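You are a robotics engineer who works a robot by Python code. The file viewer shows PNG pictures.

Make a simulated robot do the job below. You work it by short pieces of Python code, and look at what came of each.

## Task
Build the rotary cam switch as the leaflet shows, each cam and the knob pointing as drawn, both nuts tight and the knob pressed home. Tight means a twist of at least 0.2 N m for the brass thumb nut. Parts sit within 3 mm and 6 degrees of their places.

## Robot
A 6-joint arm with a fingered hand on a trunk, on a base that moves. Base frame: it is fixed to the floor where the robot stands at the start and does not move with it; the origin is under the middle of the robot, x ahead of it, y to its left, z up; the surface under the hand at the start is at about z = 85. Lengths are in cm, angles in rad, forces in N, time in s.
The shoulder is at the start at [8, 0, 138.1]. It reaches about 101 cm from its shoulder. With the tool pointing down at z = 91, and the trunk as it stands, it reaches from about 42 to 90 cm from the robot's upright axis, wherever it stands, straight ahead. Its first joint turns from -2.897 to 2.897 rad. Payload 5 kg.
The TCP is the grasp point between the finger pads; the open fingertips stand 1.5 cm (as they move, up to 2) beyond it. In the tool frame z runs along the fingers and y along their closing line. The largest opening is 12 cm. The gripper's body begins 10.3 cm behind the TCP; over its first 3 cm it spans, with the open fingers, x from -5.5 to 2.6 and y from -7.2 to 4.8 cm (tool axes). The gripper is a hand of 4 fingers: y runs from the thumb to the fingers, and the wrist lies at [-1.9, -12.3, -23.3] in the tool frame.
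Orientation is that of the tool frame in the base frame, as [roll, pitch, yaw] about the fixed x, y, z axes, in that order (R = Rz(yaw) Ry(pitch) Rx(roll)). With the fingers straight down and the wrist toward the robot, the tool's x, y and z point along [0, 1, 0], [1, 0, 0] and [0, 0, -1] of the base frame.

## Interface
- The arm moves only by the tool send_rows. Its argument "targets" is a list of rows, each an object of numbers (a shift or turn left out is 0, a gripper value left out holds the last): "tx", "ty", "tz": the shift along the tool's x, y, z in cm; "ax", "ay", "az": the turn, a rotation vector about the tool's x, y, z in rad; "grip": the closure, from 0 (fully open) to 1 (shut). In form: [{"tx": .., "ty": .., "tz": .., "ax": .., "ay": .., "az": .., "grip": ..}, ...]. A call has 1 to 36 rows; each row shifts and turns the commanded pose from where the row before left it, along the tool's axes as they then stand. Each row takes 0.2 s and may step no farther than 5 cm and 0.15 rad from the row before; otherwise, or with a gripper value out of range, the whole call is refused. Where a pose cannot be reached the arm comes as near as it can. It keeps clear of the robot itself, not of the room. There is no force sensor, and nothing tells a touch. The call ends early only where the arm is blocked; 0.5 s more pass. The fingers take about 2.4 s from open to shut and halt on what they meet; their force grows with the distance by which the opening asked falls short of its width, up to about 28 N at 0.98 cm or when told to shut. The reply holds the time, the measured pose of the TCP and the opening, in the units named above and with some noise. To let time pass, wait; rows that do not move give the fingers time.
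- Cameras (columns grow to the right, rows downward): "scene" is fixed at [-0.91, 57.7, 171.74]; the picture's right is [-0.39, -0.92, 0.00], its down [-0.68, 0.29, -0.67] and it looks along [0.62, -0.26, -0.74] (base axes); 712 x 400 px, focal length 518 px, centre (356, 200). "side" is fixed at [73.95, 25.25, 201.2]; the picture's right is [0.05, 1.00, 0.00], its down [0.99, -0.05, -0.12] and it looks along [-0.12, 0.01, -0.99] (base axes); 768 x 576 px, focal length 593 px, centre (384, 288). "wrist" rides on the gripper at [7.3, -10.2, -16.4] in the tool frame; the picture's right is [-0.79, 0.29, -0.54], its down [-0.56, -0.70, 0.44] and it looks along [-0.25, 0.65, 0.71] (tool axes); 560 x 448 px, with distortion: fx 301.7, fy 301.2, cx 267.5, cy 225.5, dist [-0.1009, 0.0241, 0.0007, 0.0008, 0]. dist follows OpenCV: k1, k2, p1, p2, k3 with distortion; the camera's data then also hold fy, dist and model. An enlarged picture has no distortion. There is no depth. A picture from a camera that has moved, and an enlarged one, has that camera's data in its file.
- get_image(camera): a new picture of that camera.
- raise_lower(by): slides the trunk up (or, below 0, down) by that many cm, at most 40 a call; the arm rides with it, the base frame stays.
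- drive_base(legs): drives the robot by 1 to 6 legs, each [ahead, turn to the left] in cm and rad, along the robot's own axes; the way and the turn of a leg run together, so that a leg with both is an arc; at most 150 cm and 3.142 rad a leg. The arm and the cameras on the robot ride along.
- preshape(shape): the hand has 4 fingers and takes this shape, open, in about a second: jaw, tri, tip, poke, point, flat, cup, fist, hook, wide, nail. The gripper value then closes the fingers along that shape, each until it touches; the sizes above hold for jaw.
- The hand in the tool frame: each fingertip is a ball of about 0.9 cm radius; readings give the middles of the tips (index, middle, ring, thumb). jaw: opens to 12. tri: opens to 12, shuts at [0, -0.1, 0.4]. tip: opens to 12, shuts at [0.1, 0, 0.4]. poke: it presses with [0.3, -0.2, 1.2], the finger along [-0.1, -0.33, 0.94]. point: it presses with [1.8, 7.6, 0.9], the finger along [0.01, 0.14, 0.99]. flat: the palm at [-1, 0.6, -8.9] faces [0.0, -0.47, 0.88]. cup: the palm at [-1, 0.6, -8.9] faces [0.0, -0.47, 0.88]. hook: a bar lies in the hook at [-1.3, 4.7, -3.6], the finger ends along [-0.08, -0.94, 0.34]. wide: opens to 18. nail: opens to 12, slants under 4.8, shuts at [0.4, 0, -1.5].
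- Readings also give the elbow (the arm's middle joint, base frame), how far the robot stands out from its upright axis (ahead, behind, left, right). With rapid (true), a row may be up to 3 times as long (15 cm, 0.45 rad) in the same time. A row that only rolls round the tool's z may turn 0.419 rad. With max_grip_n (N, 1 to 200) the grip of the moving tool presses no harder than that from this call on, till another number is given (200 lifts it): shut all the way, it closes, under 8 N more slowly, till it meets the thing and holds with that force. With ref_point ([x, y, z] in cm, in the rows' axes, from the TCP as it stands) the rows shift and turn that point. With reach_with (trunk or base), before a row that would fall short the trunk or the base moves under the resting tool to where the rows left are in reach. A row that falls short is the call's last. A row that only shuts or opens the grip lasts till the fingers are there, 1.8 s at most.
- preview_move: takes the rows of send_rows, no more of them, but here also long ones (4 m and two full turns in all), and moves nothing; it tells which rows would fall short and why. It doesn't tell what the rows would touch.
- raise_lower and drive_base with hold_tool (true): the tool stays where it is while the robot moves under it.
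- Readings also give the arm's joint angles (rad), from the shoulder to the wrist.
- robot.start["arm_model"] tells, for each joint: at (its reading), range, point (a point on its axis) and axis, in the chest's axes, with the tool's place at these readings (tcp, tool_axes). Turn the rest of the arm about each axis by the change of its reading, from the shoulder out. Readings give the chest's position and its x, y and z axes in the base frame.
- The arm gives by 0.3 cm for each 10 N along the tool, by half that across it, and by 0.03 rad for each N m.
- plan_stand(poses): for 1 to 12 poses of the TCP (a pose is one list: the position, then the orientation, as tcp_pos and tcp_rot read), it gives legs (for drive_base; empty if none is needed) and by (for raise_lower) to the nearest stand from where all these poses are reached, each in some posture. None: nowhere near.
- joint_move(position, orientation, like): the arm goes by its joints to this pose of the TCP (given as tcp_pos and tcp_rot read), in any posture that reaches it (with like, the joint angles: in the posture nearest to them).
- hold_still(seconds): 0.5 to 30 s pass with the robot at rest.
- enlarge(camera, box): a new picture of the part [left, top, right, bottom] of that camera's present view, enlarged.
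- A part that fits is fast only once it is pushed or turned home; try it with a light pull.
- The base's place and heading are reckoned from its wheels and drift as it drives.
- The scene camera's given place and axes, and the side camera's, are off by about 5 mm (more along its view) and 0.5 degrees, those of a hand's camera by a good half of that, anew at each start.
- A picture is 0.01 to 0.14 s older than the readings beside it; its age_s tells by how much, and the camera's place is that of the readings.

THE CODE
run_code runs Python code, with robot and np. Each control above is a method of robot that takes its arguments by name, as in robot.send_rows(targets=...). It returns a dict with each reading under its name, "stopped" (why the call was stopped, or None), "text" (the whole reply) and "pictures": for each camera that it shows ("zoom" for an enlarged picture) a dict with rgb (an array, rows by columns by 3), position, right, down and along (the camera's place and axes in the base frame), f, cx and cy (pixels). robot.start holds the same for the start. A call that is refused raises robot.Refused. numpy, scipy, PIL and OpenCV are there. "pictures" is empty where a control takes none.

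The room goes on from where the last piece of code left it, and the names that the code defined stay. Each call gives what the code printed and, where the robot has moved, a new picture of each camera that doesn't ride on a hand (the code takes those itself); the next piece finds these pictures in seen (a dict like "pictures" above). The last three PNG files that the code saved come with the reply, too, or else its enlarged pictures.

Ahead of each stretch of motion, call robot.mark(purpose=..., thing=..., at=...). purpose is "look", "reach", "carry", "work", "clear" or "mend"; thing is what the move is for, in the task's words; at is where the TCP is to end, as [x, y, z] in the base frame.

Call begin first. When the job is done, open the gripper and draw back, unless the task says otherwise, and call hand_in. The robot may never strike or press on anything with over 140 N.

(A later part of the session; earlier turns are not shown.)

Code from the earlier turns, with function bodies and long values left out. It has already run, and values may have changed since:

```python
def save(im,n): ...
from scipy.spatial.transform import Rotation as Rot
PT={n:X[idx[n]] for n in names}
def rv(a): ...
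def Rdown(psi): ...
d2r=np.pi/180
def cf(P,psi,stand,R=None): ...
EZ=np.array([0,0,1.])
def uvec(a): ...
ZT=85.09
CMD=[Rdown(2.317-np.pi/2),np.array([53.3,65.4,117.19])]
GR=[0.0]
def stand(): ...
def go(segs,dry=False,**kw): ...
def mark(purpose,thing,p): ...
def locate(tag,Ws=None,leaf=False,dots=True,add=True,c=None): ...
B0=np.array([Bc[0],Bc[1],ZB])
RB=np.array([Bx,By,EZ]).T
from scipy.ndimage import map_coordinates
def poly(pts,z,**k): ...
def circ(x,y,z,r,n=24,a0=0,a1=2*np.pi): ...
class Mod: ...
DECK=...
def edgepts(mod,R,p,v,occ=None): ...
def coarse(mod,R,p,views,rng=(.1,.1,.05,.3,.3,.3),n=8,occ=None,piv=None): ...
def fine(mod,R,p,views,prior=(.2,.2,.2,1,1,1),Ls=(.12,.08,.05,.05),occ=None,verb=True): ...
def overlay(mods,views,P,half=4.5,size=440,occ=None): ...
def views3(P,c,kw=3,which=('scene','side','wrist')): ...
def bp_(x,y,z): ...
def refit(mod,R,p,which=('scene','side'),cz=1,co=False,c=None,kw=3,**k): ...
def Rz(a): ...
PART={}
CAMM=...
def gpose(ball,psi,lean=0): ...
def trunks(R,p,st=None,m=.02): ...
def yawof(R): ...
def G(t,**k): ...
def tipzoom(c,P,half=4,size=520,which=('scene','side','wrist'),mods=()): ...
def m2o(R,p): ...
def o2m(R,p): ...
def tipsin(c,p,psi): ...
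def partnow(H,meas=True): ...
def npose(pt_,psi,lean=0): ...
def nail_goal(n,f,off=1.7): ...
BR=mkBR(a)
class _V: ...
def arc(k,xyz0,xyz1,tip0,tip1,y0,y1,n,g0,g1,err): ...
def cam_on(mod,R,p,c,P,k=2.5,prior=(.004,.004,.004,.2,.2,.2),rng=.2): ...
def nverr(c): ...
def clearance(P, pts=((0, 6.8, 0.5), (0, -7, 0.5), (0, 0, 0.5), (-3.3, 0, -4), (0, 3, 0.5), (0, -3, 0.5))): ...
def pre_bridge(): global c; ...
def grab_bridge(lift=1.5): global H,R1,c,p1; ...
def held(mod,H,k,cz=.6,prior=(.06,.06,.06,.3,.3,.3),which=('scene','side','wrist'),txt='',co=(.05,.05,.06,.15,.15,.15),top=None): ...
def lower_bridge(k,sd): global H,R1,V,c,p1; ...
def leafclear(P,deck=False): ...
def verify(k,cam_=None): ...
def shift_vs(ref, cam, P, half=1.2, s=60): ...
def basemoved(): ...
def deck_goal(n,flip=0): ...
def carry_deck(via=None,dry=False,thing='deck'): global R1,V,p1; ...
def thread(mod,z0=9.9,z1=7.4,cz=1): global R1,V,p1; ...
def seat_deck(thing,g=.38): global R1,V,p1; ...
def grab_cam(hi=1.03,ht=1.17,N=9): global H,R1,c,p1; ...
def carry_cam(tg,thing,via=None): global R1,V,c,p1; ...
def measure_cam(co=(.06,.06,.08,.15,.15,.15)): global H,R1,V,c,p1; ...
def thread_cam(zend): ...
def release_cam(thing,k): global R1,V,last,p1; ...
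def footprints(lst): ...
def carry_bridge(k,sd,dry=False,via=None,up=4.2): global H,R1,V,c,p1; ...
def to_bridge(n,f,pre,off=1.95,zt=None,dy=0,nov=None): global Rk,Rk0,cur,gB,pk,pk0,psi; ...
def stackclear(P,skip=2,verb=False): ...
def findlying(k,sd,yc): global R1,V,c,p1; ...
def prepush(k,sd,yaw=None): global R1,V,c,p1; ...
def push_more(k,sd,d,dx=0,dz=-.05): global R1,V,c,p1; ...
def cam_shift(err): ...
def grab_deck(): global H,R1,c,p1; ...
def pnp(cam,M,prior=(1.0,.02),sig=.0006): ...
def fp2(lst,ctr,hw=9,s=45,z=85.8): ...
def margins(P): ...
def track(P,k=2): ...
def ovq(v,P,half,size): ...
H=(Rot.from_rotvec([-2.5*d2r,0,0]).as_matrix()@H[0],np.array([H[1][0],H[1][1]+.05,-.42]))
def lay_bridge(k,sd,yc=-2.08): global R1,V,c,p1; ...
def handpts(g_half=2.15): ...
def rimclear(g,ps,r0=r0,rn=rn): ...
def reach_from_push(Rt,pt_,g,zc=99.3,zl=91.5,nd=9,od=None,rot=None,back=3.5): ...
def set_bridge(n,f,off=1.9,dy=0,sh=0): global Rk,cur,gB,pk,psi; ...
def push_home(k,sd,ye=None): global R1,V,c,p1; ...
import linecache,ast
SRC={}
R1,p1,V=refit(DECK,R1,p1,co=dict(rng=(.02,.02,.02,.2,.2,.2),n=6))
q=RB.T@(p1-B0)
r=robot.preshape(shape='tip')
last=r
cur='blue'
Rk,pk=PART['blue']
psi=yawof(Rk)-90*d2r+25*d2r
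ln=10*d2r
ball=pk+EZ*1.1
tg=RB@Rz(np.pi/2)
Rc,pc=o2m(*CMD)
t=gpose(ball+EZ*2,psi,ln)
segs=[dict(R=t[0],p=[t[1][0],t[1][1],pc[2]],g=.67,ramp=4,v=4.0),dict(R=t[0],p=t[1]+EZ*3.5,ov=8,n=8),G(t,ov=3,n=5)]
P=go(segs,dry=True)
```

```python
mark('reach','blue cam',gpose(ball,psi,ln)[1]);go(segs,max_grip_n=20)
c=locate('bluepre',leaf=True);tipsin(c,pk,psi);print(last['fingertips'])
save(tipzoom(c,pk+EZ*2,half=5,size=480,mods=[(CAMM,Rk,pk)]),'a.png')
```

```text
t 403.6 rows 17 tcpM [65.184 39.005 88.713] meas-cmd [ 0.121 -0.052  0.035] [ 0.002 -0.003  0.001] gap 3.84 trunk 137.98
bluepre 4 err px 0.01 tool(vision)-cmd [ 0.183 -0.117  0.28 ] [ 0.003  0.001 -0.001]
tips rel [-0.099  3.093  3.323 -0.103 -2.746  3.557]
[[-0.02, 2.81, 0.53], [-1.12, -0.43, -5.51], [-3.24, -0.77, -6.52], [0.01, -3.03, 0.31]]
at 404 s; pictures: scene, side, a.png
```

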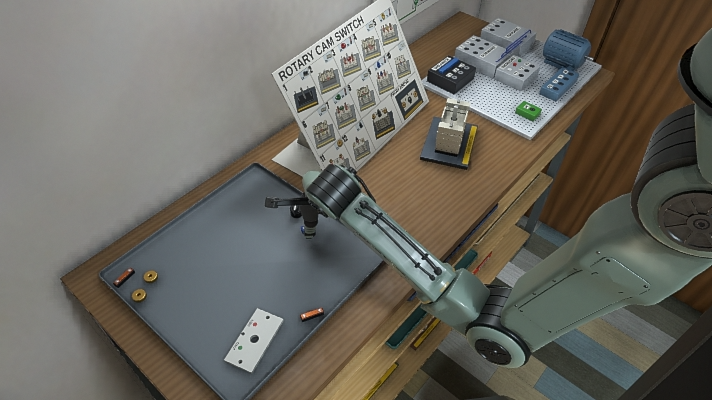

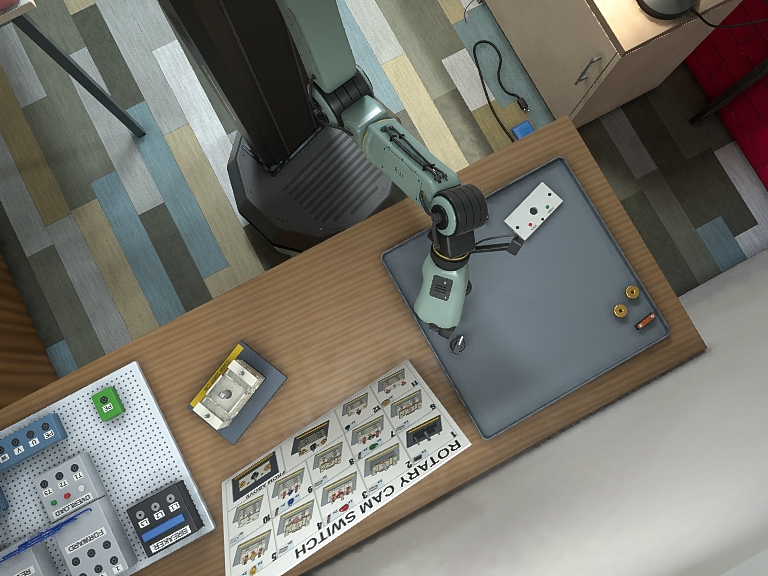

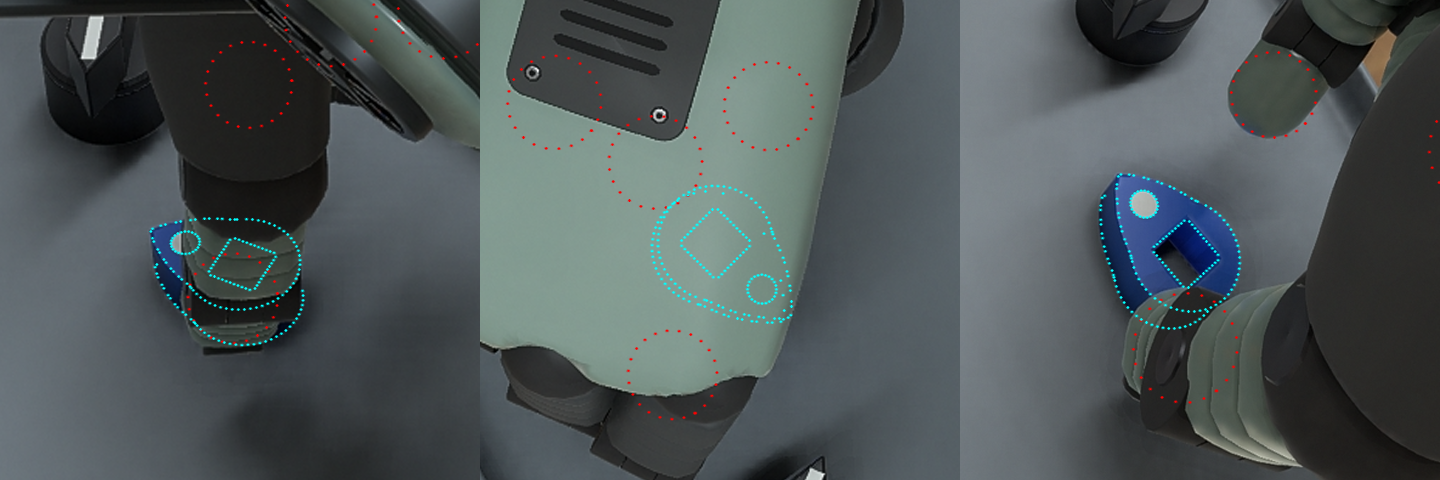

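```python
_locate=locate
def locate(tag,Ws=None,leaf=None,dots=True,add=True,c=None):
    return _locate(tag,Ws,(cur in('blue','knob')) if leaf is None else leaf,dots,add,c)
grab_cam(1.1,1.22)
```

```text
tips rel [-0.099  3.093  3.323 -0.103 -2.746  3.557]
t 405.1 rows 5 tcpM [65.194 39.09  86.599] meas-cmd [ 0.213 -0.113  0.2  ] [ 0.004 -0.001 -0.006] gap 3.81 trunk 137.98
t 406.8 rows 1 tcpM [65.143 39.119 86.599] meas-cmd [ 0.163 -0.083  0.2  ] [ 0.004  0.001 -0.007] gap 1.92 trunk 137.98
[[0.18, 1.69, 0.45], [-1.1, -0.52, -6.14], [-3.27, -0.81, -7.11], [-0.03, -2.13, 0.4]]
bluegrip 2 err px 0.02 tool(vision)-cmd [ 0.071 -0.303  0.231] [-0.001 -0.001 -0.001]
tips rel [-0.03   1.819  1.149 -0.243 -2.     1.083]
t 407.9 rows 3 tcpM [65.091 39.195 88.162] meas-cmd [ 0.112 -0.006  0.163] [ 0.004 -0.001 -0.006] gap 1.82 trunk 137.98
[[0.18, 1.69, 0.45], [-1.1, -0.29, -6.86], [-3.32, -0.45, -7.69], [-0.03, -2.13, 0.4]]
bluelift 3 err px 0.06 tool(vision)-cmd [-0.021 -0.105  0.258] [ 0.003  0.002 -0.005]
fit n [132] med 0.25 sd [0.006 0.012 0.008 0.025 0.017 0.038]
[-0.216  0.166  1.602] [-0.012 -0.565  3.462] H [-0.069 -0.248  1.559]
at 408 s; pictures: scene, side, a.png
```

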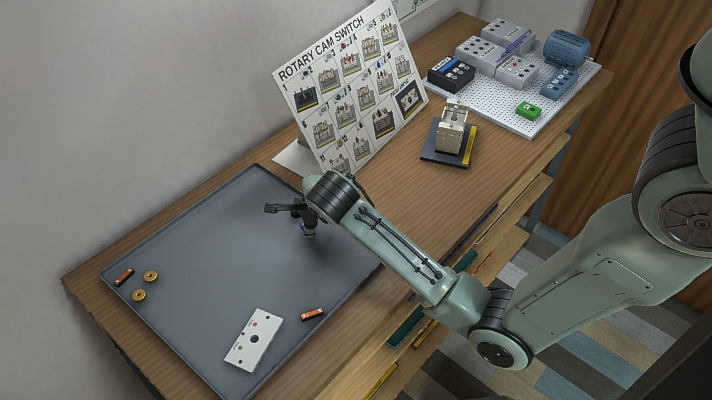

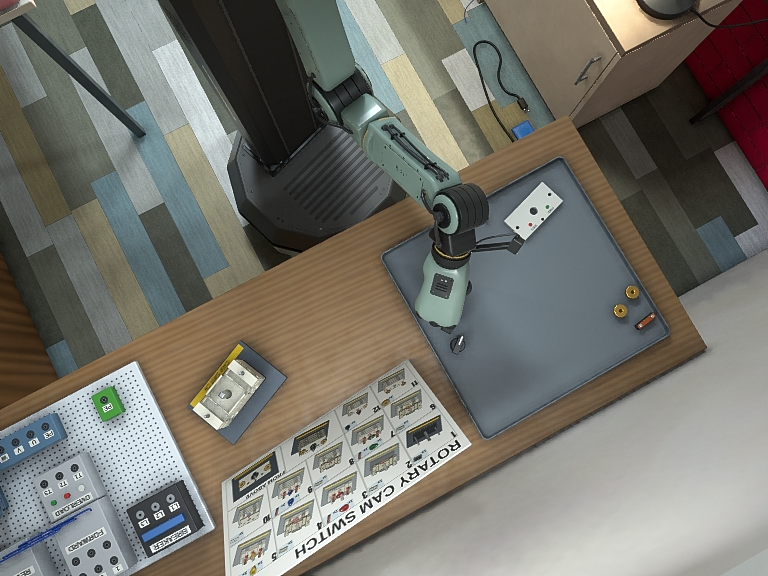

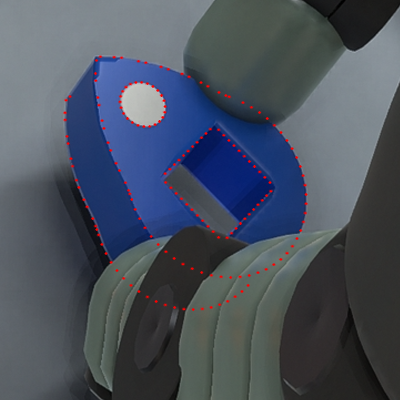

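```python
carry_cam(tg,'blue cam')
```

```text
rows 19 margin,elbow (np.float64(0.3189683430810022), np.float64(98.5057828625033)) max step 3.8556113231692297 0.004696361022688158
leaf 6.6 posts 0.78 [[-37.8, 22.9, 0.5], [-36.2, 21.9, 3.1], [-28.3, 17.2, 6.1], [-18.9, 11.5, 9.6], [-9.4, 5.8, 10.5], [-1.5, 1.1, 10.5]]
t 412.2 rows 19 tcpM [78.67  -2.969 99.117] meas-cmd [ 0.038 -0.163 -0.004] [-0.002  0.    -0.004] gap 1.82 trunk 137.98
[[0.18, 1.69, 0.45], [-1.1, -0.29, -6.86], [-3.32, -0.45, -7.69], [-0.03, -2.13, 0.4]]
fit n [106, 143, 131] med 0.35 sd [0.005 0.006 0.004 0.009 0.005 0.008]
cam pos [ 0.27  -0.095 10.621] rpy [-1.6 -0.2 -0.5] slip [-0.044  0.041  0.078] verr [ 0.015 -0.254  0.204]
at 412 s; pictures: scene, side, a.png
```

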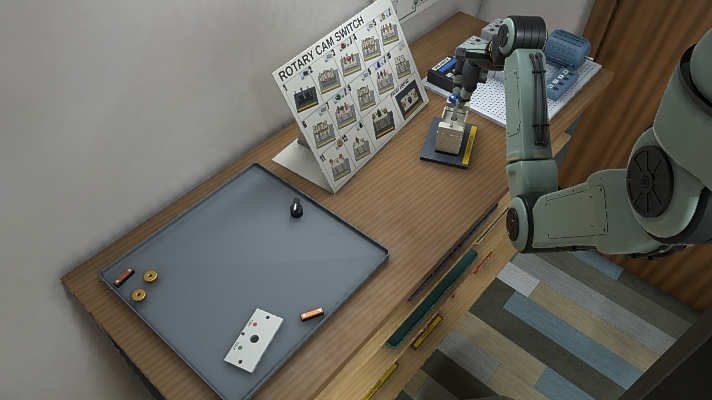

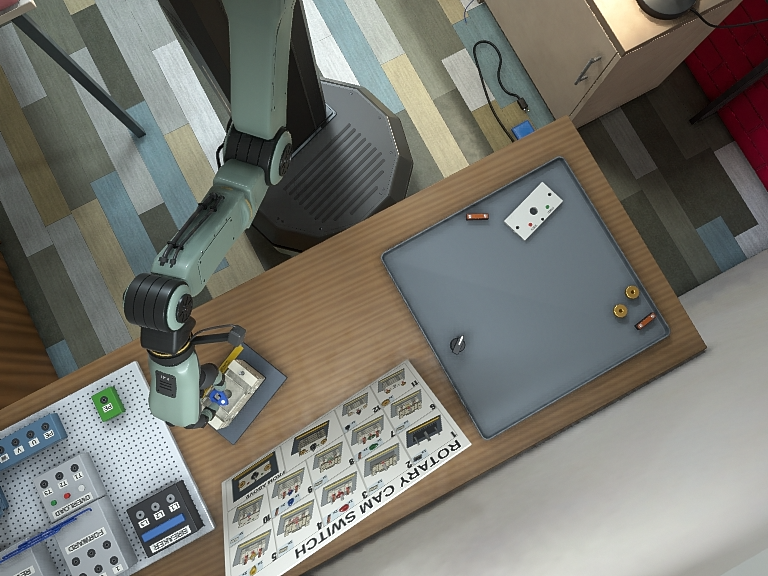

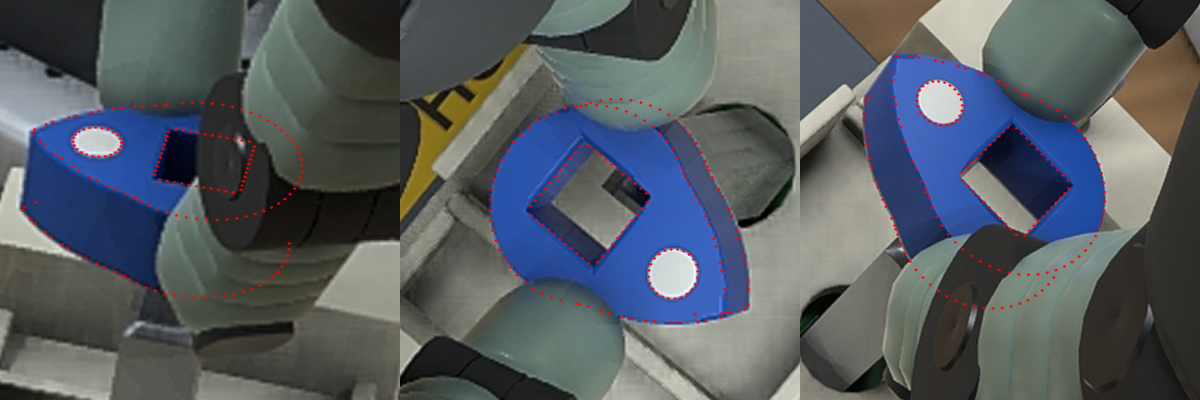

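```python
thread_cam(6.7)
```

```text
t 413.1 rows 3 tcpM [78.618 -2.828 98.536] meas-cmd [ 0.15  -0.24   0.034] [0.002 0.    0.001] gap 1.82 trunk 137.98
fit n [111, 134, 134] med 0.36 sd [0.005 0.007 0.004 0.01  0.005 0.008]
cam pos [-0.004  0.031 10.016] rpy [ 0.2  0.4 -0. ] slip [ 0.01  -0.012 -0.022] verr [ 0.042 -0.247  0.191]
t 414.6 rows 5 tcpM [78.509 -2.856 96.763] meas-cmd [ 0.061 -0.252 -0.024] [-0.001 -0.002  0.   ] gap 1.88 trunk 137.98
fit n [76, 104, 92] med 0.38 sd [0.005 0.008 0.005 0.012 0.005 0.01 ]
cam pos [-0.017  0.041  8.227] rpy [ 0.2  0.7 -2.7] slip [ 0.078 -0.003  0.005] verr [ 0.029 -0.276  0.111]
t 415.7 rows 4 tcpM [78.55  -2.852 95.18 ] meas-cmd [ 0.125 -0.225 -0.08 ] [ 0.004 -0.002 -0.008] gap 1.88 trunk 137.98
fit n [89, 107, 96] med 0.41 sd [0.005 0.006 0.005 0.01  0.005 0.009]
cam pos [-0.041 -0.012  6.731] rpy [ 0.5 -0.2  1.2] slip [-0.05   0.028  0.005] verr [-0.013 -0.211  0.157]
[[0.18, 1.69, 0.45], [-1.1, -0.29, -6.86], [-3.32, -0.45, -7.69], [0.02, -2.12, 0.32]]
at 416 s; pictures: scene, side, a.png
```

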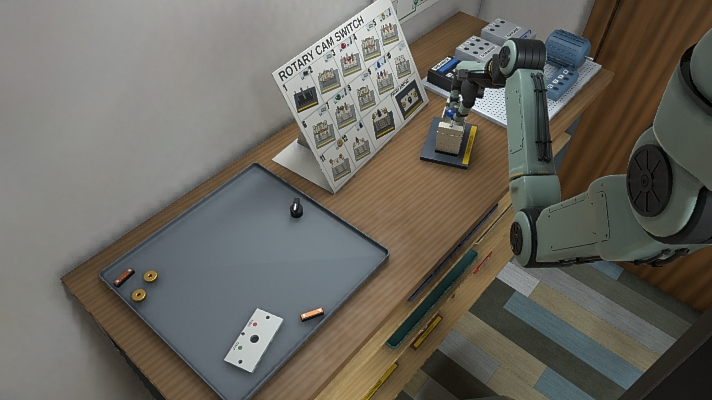

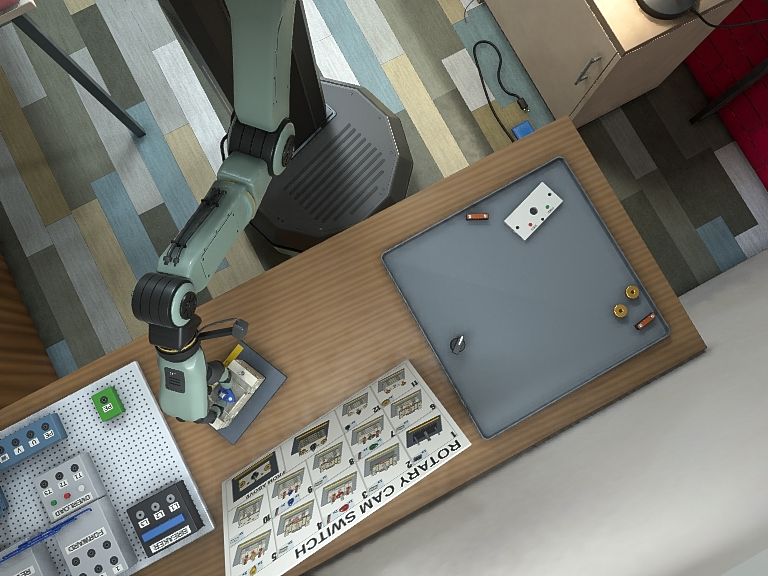

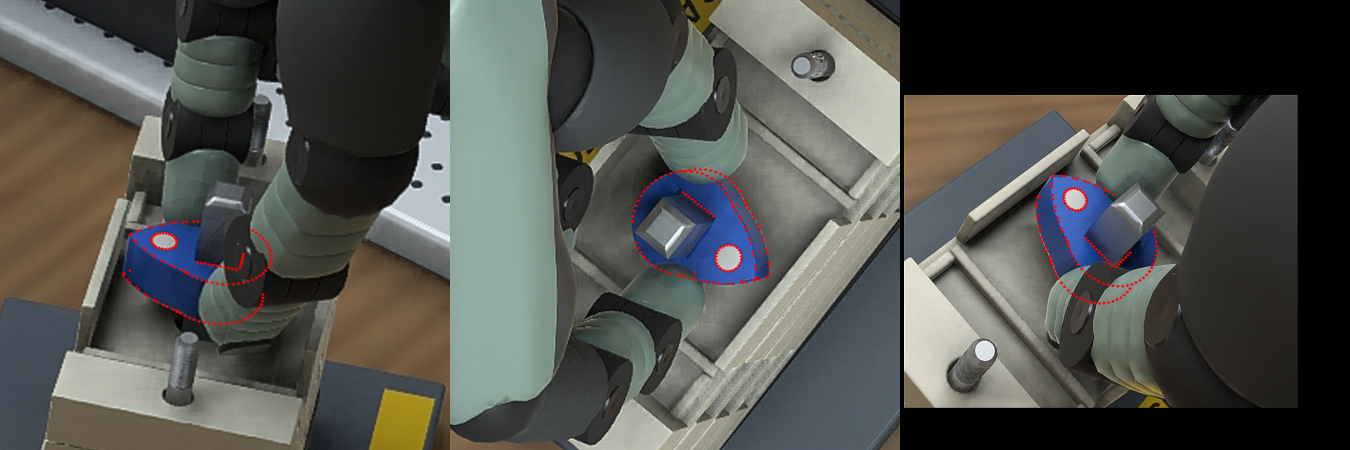

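```python
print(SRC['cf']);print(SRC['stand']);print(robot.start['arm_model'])
st=stand()
for dy in(0,-5,-10):
    g,ps,R,p=nail_goal('B1',1,1.9);ps+=dy*d2r;print(dy,rimclear(g,ps))
    for z in(146,148,150,152,155):
        print('  ',z,[round(float(cf(m2o(*npose(g+EZ*dz,ps))[1],0,(*st[:3],z),m2o(*npose(g,ps))[0])['ok']),3) for dz in(0,2,4,7)])
o=cf(m2o(*npose(g,ps))[1],0,(*st[:3],150),m2o(*npose(g,ps))[0]);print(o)
save(np.zeros((8,8,3),'u1'),'a.png')
```

```text
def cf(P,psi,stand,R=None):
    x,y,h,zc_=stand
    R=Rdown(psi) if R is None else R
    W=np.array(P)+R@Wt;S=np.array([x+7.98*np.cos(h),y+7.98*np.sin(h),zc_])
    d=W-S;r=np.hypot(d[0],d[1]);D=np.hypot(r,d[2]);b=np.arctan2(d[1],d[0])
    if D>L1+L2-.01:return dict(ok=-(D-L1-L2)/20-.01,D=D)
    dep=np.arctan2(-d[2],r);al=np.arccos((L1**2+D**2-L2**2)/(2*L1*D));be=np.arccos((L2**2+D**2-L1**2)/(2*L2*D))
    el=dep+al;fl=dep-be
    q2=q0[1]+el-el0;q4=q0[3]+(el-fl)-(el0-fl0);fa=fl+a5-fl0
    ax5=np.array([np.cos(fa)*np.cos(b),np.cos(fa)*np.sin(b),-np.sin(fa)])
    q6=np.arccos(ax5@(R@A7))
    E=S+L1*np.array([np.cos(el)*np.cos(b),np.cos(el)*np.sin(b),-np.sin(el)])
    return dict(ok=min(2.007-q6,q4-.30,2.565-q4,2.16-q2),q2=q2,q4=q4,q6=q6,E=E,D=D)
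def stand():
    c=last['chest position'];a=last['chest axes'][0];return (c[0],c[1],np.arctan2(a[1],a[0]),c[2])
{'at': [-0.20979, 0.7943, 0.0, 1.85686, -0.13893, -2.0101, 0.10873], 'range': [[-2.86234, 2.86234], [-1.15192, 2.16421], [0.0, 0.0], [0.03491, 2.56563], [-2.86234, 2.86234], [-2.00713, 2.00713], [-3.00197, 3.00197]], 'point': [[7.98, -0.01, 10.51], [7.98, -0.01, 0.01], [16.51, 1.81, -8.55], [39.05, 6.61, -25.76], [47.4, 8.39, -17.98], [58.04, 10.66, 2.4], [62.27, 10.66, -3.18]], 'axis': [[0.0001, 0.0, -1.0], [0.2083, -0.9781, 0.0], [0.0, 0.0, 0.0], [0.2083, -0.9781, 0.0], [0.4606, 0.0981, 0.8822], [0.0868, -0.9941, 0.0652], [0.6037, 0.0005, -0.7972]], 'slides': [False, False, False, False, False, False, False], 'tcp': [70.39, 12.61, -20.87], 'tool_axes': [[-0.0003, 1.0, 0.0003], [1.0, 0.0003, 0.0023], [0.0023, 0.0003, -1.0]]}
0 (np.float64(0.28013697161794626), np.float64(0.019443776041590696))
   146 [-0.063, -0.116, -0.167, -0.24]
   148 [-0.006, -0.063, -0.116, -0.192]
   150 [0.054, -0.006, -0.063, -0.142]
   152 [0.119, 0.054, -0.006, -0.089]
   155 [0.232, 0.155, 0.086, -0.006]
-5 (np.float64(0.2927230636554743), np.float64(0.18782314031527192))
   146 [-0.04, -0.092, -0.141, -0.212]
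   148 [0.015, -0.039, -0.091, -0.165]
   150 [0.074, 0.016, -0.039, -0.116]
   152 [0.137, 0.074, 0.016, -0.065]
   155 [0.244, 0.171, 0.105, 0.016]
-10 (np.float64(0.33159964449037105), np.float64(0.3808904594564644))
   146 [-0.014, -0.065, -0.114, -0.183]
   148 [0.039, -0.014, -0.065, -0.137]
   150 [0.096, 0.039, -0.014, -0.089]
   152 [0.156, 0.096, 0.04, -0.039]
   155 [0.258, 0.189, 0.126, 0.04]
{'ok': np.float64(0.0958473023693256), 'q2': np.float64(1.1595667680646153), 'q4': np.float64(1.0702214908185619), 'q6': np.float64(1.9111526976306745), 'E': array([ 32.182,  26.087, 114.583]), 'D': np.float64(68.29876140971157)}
at 416 s; pictures: a.png
```

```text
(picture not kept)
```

```python
for n,xy in(('nut1',PT['nut1'][:2]),('nut1b',(66,68.8)),('nut2',PT['nut2'][:2])):
    print(n,{ps:trunks(*gpose([*xy,ZT+1.2],ps*d2r),m=.05) for ps in(0,15,26,45,60,75,90)})
print('plate',trunks(*npose(np.array([45.76,56.76,ZT]),43*d2r)),trunks(*npose(np.array([45.76,56.76,ZT+6]),43*d2r)),trunks(*npose(bp_(0,0,10.5),49*d2r)),trunks(*npose(bp_(0,0,7.2),49*d2r)))
print('knob',trunks(*gpose([71.45,39.95,ZT+2.6],63*d2r)),trunks(*gpose(bp_(0,0,13),-41*d2r)))
st=stand()
for sd in(-1,1):
    for z in(134,138,141,144,147,150,154):
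        ok=[ps for ps in range(-200,200,2) if all(cf(m2o(*gpose(bp_(sd*4.7,0,h),ps*d2r))[1],0,(*st[:3],z),m2o(*gpose(bp_(0,0,h),ps*d2r))[0])['ok']>.03 for h in(9.2,10.6))]
        a=b=-40
        while a-2 in ok:a-=2
        while b+2 in ok:b+=2
        print(sd,z,a,b)
save(np.zeros((8,8,3),'u1'),'a.png')
```

```text
nut1 {0: (100, 142), 15: (100, 146), 26: (100, 148), 45: (100, 148), 60: (100, 147), 75: (100, 144), 90: (100, 138)}
nut1b {0: (100, 147), 15: (100, 151), 26: (100, 152), 45: (100, 152), 60: (100, 151), 75: (100, 148), 90: (100, 143)}
nut2 {0: (100, 141), 15: (100, 146), 26: (100, 148), 45: (100, 149), 60: (100, 148), 75: (100, 145), 90: (100, 140)}
plate (117, 156) (123, 156) (126, 156) (122, 156)
knob (115, 156) (125, 156)
-1 134 -72 56
-1 138 -84 66
-1 141 -90 76
-1 144 -98 86
-1 147 -106 104
-1 150 -118 110
-1 154 -142 98
1 134 -102 86
1 138 -118 80
1 141 -128 76
1 144 -124 72
1 147 -118 68
1 150 -112 62
1 154 -104 52
at 416 s; pictures: a.png
```

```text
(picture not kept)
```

```python
release_cam('blue cam',3)
r=robot.preshape(shape='nail');last=r;GR[0]=0
N1=np.array([*PT['nut1'][:2],ZT]);pd=uvec(-80*d2r);psi=34*d2r;Rn=Rdown(psi)
ti=np.array([0,3.55,.45]);b0=N1-pd*2.7+EZ*1.3;pn=b0-Rn@ti
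Rc,pc=o2m(*CMD)
segs=[dict(R=Rn,p=[pn[0],pn[1],pc[2]],g=.55,ramp=4,v=4.2),dict(R=Rn,p=pn+EZ*5,ov=11,n=9),dict(R=Rn,p=pn+EZ*2,ov=2,n=4)]
P=go(segs,dry=True);print(leafclear(P),stackclear(P,0),track(P),margins(P))
```

```text
t 417.2 rows 1 tcpM [78.53  -2.842 95.18 ] meas-cmd [ 0.105 -0.215 -0.08 ] [ 0.006 -0.002 -0.009] gap 2.65 trunk 137.98
t 418.6 rows 5 tcpM [78.597 -2.74  99.068] meas-cmd [ 0.173 -0.113 -0.132] [ 0.005 -0.005 -0.008] gap 2.65 trunk 137.98
fit n [112, 107] med 0.3 sd [0.005 0.005 0.005 0.007 0.006 0.007]
blue cam in base frame: pos [0.049 0.024 5.824] rpy deg [-0.91 -0.3  89.44]
rows 25 margin,elbow (np.float64(0.34206192710621175), np.float64(100.73697267620494)) max step 4.187695864973254 0.047243589810767386
2.3 2.4 [[78.3, -2.1, 99.2], [77.5, 1.8, 99.2], [76.0, 9.2, 99.2], [74.4, 17.2, 99.2], [72.7, 25.1, 99.2], [71.1, 33.0, 99.2], [69.5, 40.9, 99.0], [67.9, 48.8, 97.2], [66.2, 56.7, 95.0], [64.6, 64.7, 92.7], [63.4, 70.6, 91.8], [63.0, 72.6, 90.3], [63.0, 72.6, 88.8]] [0.44, 0.43, 0.41, 0.39, 0.38, 0.37, 0.36, 0.35, 0.34, 0.34, 0.34, 0.35, 0.36, 0.39, 0.43, 0.47, 0.52, 0.57, 0.63, 0.69, 0.72, 0.75, 0.79, 0.82, 0.81]
at 420 s; pictures: scene, side, a.png
```

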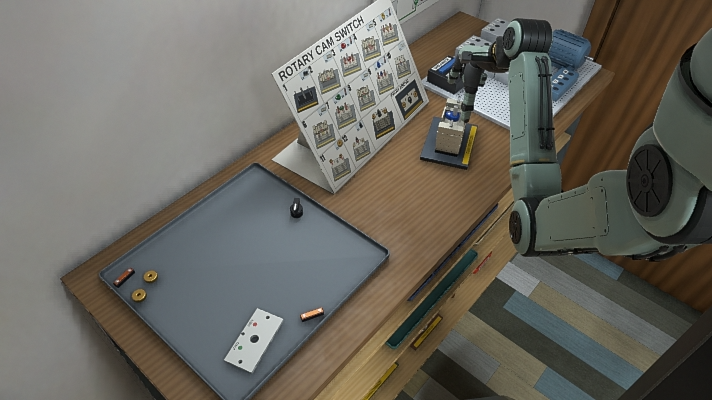

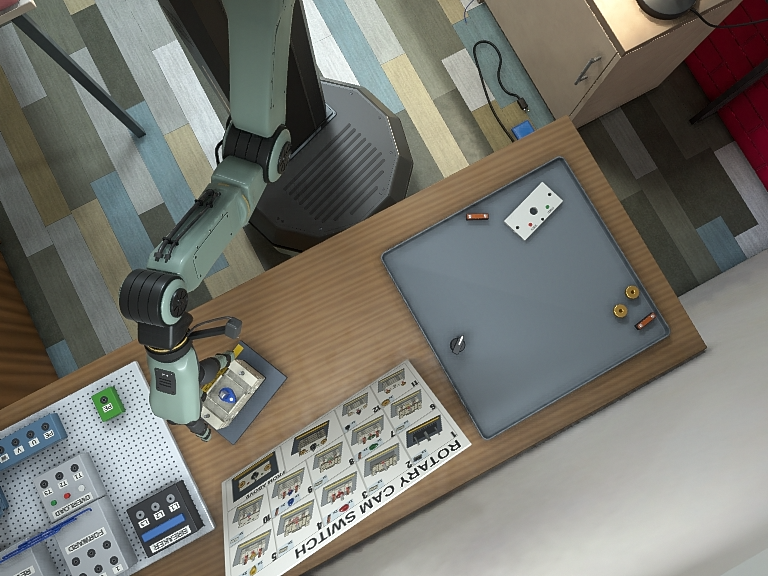

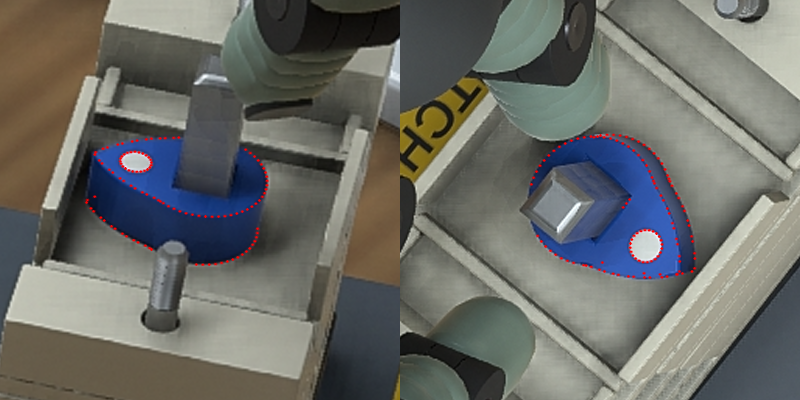

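```python
cur='B8'
Rv=rv(Rot.from_matrix(Rn@Rc.T).as_rotvec()*.5)@Rc
segs=[dict(R=Rv,p=[68.5,35,pc[2]],g=.55,ramp=4,v=4.2),dict(R=Rn,p=[pn[0],pn[1],pc[2]],ramp=4,v=4.2,ov=4),dict(R=Rn,p=pn+EZ*5,ov=11,n=9),dict(R=Rn,p=pn+EZ*2,ov=2,n=4)]
P=go(segs,dry=True);print(leafclear(P),stackclear(P,0),min(margins(P)))
mark('reach','brass nut beside the contact bridge',pn);go(segs,max_grip_n=20)
c=locate('nudgepre');print(last['fingertips'])
c=cam_on(BR,*PART['B8'],c,PART['B8'][1]+EZ,k=3,rng=.1);print(nverr(c))
save(tipzoom(c,b0+EZ*1,half=5,size=560,mods=[(BR,*PART['B8'])],which=('scene','wrist')),'a.png')
```

```text
rows 26 margin,elbow (np.float64(0.3190854449284337), np.float64(100.20241661819475)) max step 3.9544282965299105 0.04488141032022904
5.0 2.5 0.32
t 425.2 rows 26 tcpM [63.41  72.356 89.096] meas-cmd [ 0.411 -0.216  0.255] [ 0.002  0.005 -0.002] gap 5.4 trunk 137.98
nudgepre 1 err px 0.0 tool(vision)-cmd [ 0.577 -0.076  0.12 ] [-0.    -0.001 -0.   ]
[[0.12, 3.61, -0.94], [-1.12, -0.39, -5.62], [-3.26, -0.84, -6.57], [0.15, -3.76, -1.09]]
[ 0.776 -0.064  0.174]
at 425 s; pictures: scene, side, a.png
```

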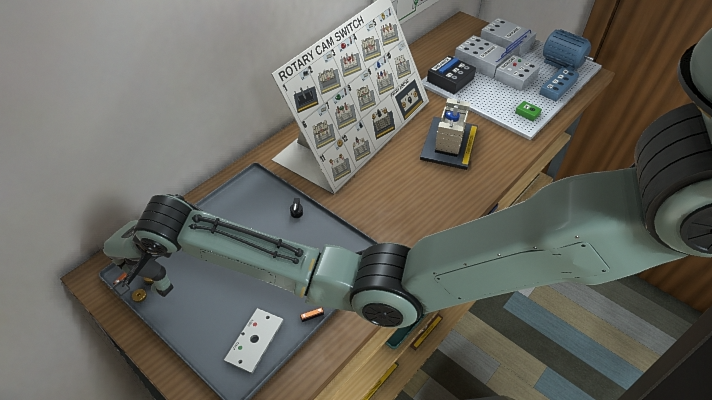

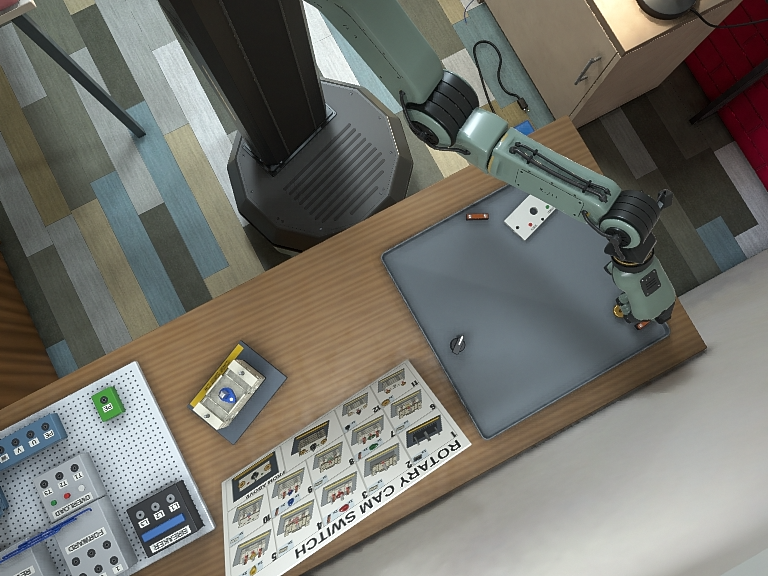

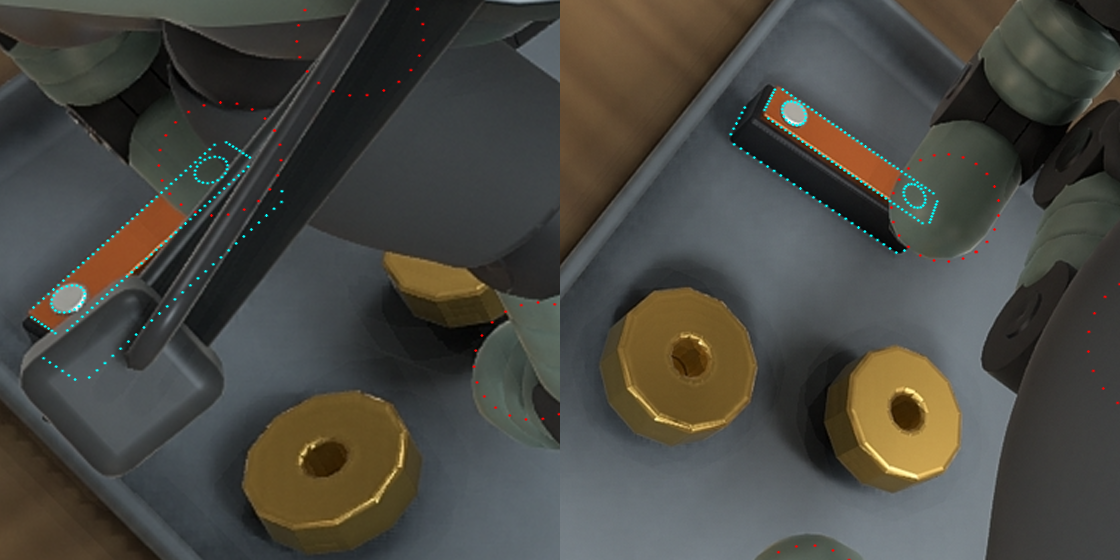

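```python
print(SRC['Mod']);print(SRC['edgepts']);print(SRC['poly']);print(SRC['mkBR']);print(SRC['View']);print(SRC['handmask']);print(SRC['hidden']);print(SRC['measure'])
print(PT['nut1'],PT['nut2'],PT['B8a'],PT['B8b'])
c=cam_shift(np.array([.4,-.15,.25]))
ims=[overlay([],views3(PT[n],c,6,('wrist',)),PT[n]-EZ*.5,2,520) for n in('nut2','nut1')]+[overlay([],views3(PT['nut2'],c,6,('scene',)),PT['nut2']-EZ*.5,2,520)]
save(np.hstack(ims),'a.png')
```

```text
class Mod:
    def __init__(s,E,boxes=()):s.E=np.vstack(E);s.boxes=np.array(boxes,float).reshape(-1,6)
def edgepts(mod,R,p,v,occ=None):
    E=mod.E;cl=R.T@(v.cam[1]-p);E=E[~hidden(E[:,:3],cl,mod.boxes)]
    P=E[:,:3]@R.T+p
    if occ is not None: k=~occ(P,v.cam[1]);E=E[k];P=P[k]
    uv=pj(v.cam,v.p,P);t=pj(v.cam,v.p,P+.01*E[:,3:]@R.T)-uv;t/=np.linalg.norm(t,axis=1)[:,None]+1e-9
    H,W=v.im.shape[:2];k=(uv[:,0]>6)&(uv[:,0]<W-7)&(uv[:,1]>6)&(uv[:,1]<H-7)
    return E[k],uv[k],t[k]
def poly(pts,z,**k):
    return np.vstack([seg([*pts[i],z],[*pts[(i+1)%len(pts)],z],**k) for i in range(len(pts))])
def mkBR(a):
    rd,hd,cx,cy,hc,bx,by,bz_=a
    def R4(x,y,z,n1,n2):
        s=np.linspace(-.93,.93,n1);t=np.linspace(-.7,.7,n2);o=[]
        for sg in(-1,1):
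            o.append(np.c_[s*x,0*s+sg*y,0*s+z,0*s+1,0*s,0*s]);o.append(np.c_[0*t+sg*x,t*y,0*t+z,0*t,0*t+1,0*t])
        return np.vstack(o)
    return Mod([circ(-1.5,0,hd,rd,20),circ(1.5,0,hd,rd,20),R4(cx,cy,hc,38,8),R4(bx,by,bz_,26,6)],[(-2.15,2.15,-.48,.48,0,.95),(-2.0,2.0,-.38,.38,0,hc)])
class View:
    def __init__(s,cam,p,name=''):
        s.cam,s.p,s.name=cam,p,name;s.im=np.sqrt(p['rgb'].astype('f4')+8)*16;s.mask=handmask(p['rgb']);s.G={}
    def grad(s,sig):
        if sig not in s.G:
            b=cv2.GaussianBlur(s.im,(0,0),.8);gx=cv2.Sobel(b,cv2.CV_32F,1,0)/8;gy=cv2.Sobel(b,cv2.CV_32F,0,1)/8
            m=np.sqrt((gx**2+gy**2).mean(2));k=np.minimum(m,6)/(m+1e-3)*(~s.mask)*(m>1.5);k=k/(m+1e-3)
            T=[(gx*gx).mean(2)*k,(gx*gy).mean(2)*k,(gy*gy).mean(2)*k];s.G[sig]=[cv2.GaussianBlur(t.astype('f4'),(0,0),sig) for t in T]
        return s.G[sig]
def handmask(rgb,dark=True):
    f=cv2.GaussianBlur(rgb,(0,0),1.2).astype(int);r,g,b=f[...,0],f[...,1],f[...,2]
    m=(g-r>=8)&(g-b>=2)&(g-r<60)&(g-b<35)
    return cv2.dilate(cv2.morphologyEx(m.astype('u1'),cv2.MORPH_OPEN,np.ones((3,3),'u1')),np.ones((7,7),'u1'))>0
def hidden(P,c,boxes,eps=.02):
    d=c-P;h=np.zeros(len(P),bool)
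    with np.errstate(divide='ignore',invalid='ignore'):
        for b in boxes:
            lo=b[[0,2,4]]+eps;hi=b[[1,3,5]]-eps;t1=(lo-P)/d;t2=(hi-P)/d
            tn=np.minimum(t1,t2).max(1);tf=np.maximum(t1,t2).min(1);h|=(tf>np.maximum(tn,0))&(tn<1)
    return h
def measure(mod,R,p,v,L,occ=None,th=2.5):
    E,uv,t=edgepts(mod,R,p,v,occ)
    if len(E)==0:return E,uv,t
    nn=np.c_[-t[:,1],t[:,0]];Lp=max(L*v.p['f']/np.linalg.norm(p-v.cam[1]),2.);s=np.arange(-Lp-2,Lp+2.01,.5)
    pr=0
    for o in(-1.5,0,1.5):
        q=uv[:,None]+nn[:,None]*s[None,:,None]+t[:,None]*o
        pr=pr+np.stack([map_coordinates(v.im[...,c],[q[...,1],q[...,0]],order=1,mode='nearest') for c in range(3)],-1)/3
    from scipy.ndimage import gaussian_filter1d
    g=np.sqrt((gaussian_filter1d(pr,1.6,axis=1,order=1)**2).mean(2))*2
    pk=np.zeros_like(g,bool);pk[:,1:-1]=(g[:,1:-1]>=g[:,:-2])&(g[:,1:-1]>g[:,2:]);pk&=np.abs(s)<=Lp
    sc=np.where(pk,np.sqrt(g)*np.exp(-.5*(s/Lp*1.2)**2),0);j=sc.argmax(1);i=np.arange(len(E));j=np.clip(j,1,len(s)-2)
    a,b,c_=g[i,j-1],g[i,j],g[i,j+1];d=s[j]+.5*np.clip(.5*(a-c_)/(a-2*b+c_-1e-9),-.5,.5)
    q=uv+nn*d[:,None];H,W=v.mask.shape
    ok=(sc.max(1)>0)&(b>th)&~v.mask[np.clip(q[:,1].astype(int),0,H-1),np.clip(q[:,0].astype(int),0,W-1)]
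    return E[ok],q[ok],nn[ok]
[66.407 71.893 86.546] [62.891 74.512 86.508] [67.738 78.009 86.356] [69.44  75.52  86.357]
at 425 s; pictures: a.png
```

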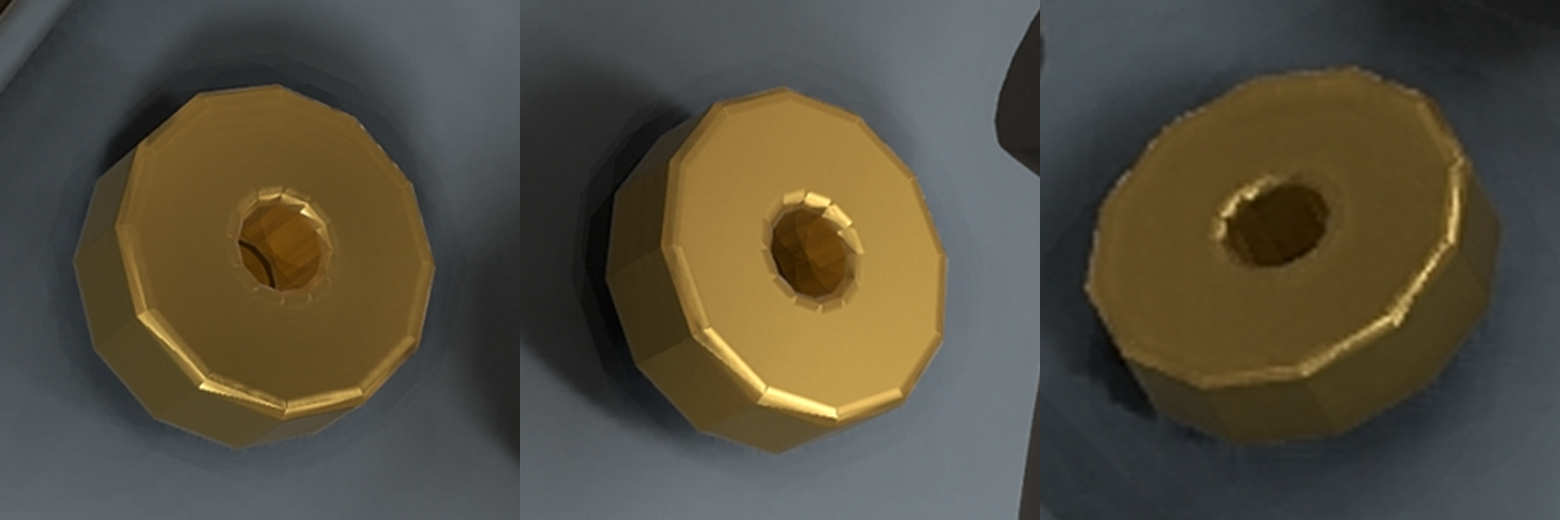

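```python
def mkNUT(Rw=1.29,zt=1.33,zb=.45,rh=.34,zh=1.34):
    pts=[(Rw*np.cos(a),Rw*np.sin(a)) for a in (np.arange(12)+.5)*np.pi/6]
    f=Rw/1.29
    return Mod([poly(pts,zt,step=.1,trim=.06),poly(pts,zb,step=.13,trim=.08),circ(0,0,zh,rh,16)],[(-1.2*f,1.2*f,-.33*f,.33*f,zb,zt),(-.33*f,.33*f,-1.2*f,1.2*f,zb,zt),(-.88*f,.88*f,-.88*f,.88*f,zb,zt),(-1.07*f,1.07*f,-.6*f,.6*f,zb,zt),(-.6*f,.6*f,-1.07*f,1.07*f,zb,zt)])
NUT=mkNUT()
def escore(mod,R,p,V,w=.05,occ=None):
    tot=0
    for v in V:
        E,uv,t=edgepts(mod,R,p,v,occ)
        if len(E)==0:continue
        s=v.p['f']/np.linalg.norm(p-v.cam[1]);Gd=v.grad(round(max(w*s,1),1));cc=[uv[:,1],uv[:,0]];nx,ny=-t[:,1],t[:,0]
        a,b,c_=[map_coordinates(g,cc,order=1) for g in Gd];tot+=(a*nx*nx+2*b*nx*ny+c_*ny*ny).sum()*max(w*s,1)
    return tot
def fitnut(p,V,mod=None,R0=np.eye(3),rng=(.001,.001,.05,.15,.15,.02),prior=(.002,.002,.2,.3,.3,.03),occ=None,yaws=np.arange(0,30,5)):
    mod=mod or NUT;best=[]
    for a in yaws:
        R2,p2=coarse(mod,R0@Rz(a*d2r),p,V,rng=rng,n=2,occ=occ);best.append((escore(mod,R2,p2,V,occ=occ),R2,p2))
    _,R2,p2=max(best,key=lambda b:b[0]);return fine(mod,R2,p2,V,prior=prior,Ls=(.08,.05,.04),occ=occ)
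Vs=views3(PT['nut2'],c,6,('scene',));Rn2,pn2=fitnut(np.array([*PT['nut2'][:2],ZT]),Vs);print(pn2,yawof(Rn2)/d2r)
Vw=views3(PT['nut2'],c,6,('wrist',));Rw2,pw2=fitnut(np.array([*PT['nut2'][:2],ZT]),Vw);print(pw2,yawof(Rw2)/d2r)
Vw1=views3(PT['nut1'],c,6,('wrist',));Rw1,pw1=fitnut(np.array([*PT['nut1'][:2],ZT]),Vw1);print(pw1,yawof(Rw1)/d2r)
save(np.hstack([overlay([(NUT,Rw2,pw2)],Vw,pw2+EZ,2,520),overlay([(NUT,Rw1,pw1)],Vw1,pw1+EZ,2,520),overlay([(NUT,Rn2,pn2)],Vs,pn2+EZ,2,520)]),'a.png')
```

```text
fit n [99] med 0.49 sd [0.002 0.002 0.02  0.023 0.008 0.03 ]
[62.929 74.542 85.091] 15.655696017695108
fit n [96] med 0.63 sd [0.003 0.002 0.02  0.022 0.007 0.035]
[62.876 74.509 85.064] 16.904213750825907
fit n [95] med 0.46 sd [0.008 0.003 0.017 0.043 0.011 0.051]
[66.506 71.819 84.95 ] 18.869421131809993
at 425 s; pictures: a.png
```

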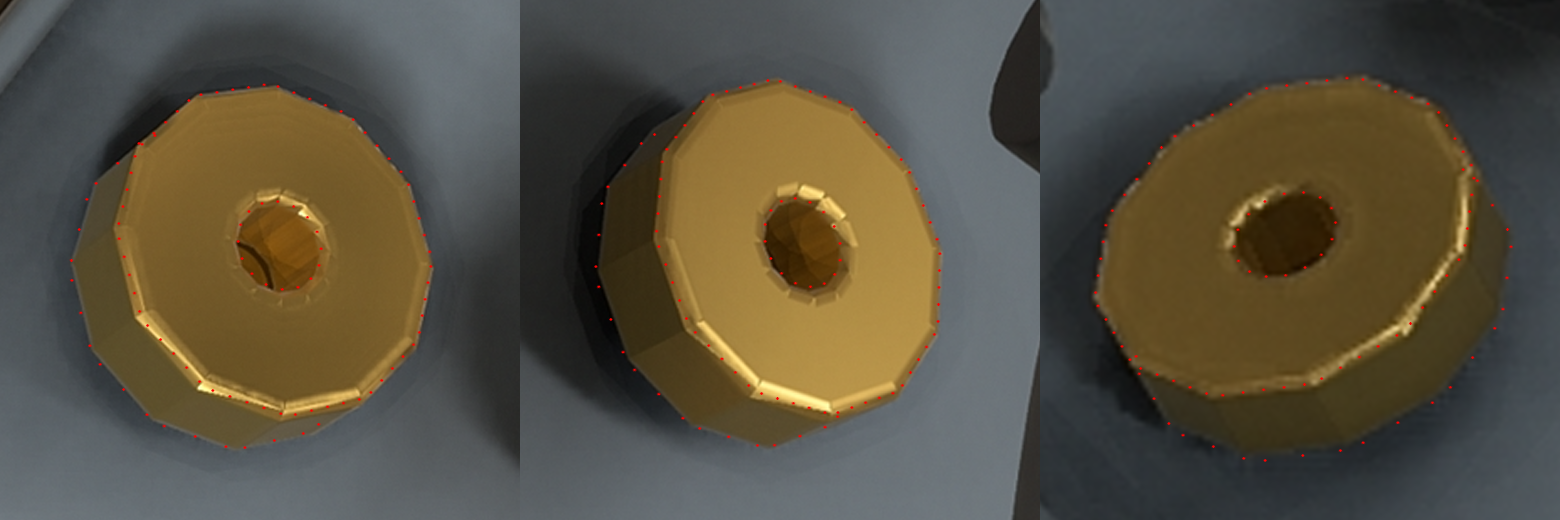

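```python
NUT=mkNUT(zb=.56);err=np.array([.42,-.13,.25])
ti=np.array(last['fingertips'][0]);b0=N1-pd*2.7+EZ*1.28;pn=b0-Rn@ti-err
mark('work','brass nut beside the contact bridge',pn+pd*3.7)
go([dict(R=Rn,p=pn,v=1.2,ramp=1.5),dict(R=Rn,p=pn+pd*3.7,n=6,ramp=1.5)])
set_bridge('B8',1,1.87,0,0)
Rt,pt_=npose(gB+EZ*2.3,psi);pt_=pt_-err*[1,1,0]
Rc,pc=o2m(*CMD);mark('reach','contact bridge',npose(gB,psi)[1])
go([dict(R=Rn,p=pc-pd*.4+EZ*(pt_[2]-pc[2]),n=4,ramp=1.5),dict(R=Rt,p=pt_,g=.82,ov=1,n=7,ramp=2.5)],max_grip_n=20)
c=cam_shift(err);c=locate('B8pre',c=c);tipsin(c,pk,psi)
save(tipzoom(c,gB+EZ*1.5-uvec(psi)*2,half=6,size=560,mods=[(BR,Rk,pk)],which=('scene','side','wrist')),'a.png')
```

```text
t 427.9 rows 11 tcpM [63.553 68.84  85.281] meas-cmd [ 0.316 -0.085  0.1  ] [ 0.002  0.005 -0.002] gap 5.4 trunk 137.98
t 430.4 rows 10 tcpM [69.717 74.937 87.18 ] meas-cmd [ 0.32 -0.17  0.24] [ 0.002  0.007 -0.008] gap 2.46 trunk 137.98
B8pre 2 err px 0.09 tool(vision)-cmd [ 0.335 -0.204  0.23 ] [ 0.002  0.002 -0.01 ]
tips rel [-1.777  1.952  3.421 -1.817 -2.258  3.681]
at 430 s; pictures: scene, side, a.png
```

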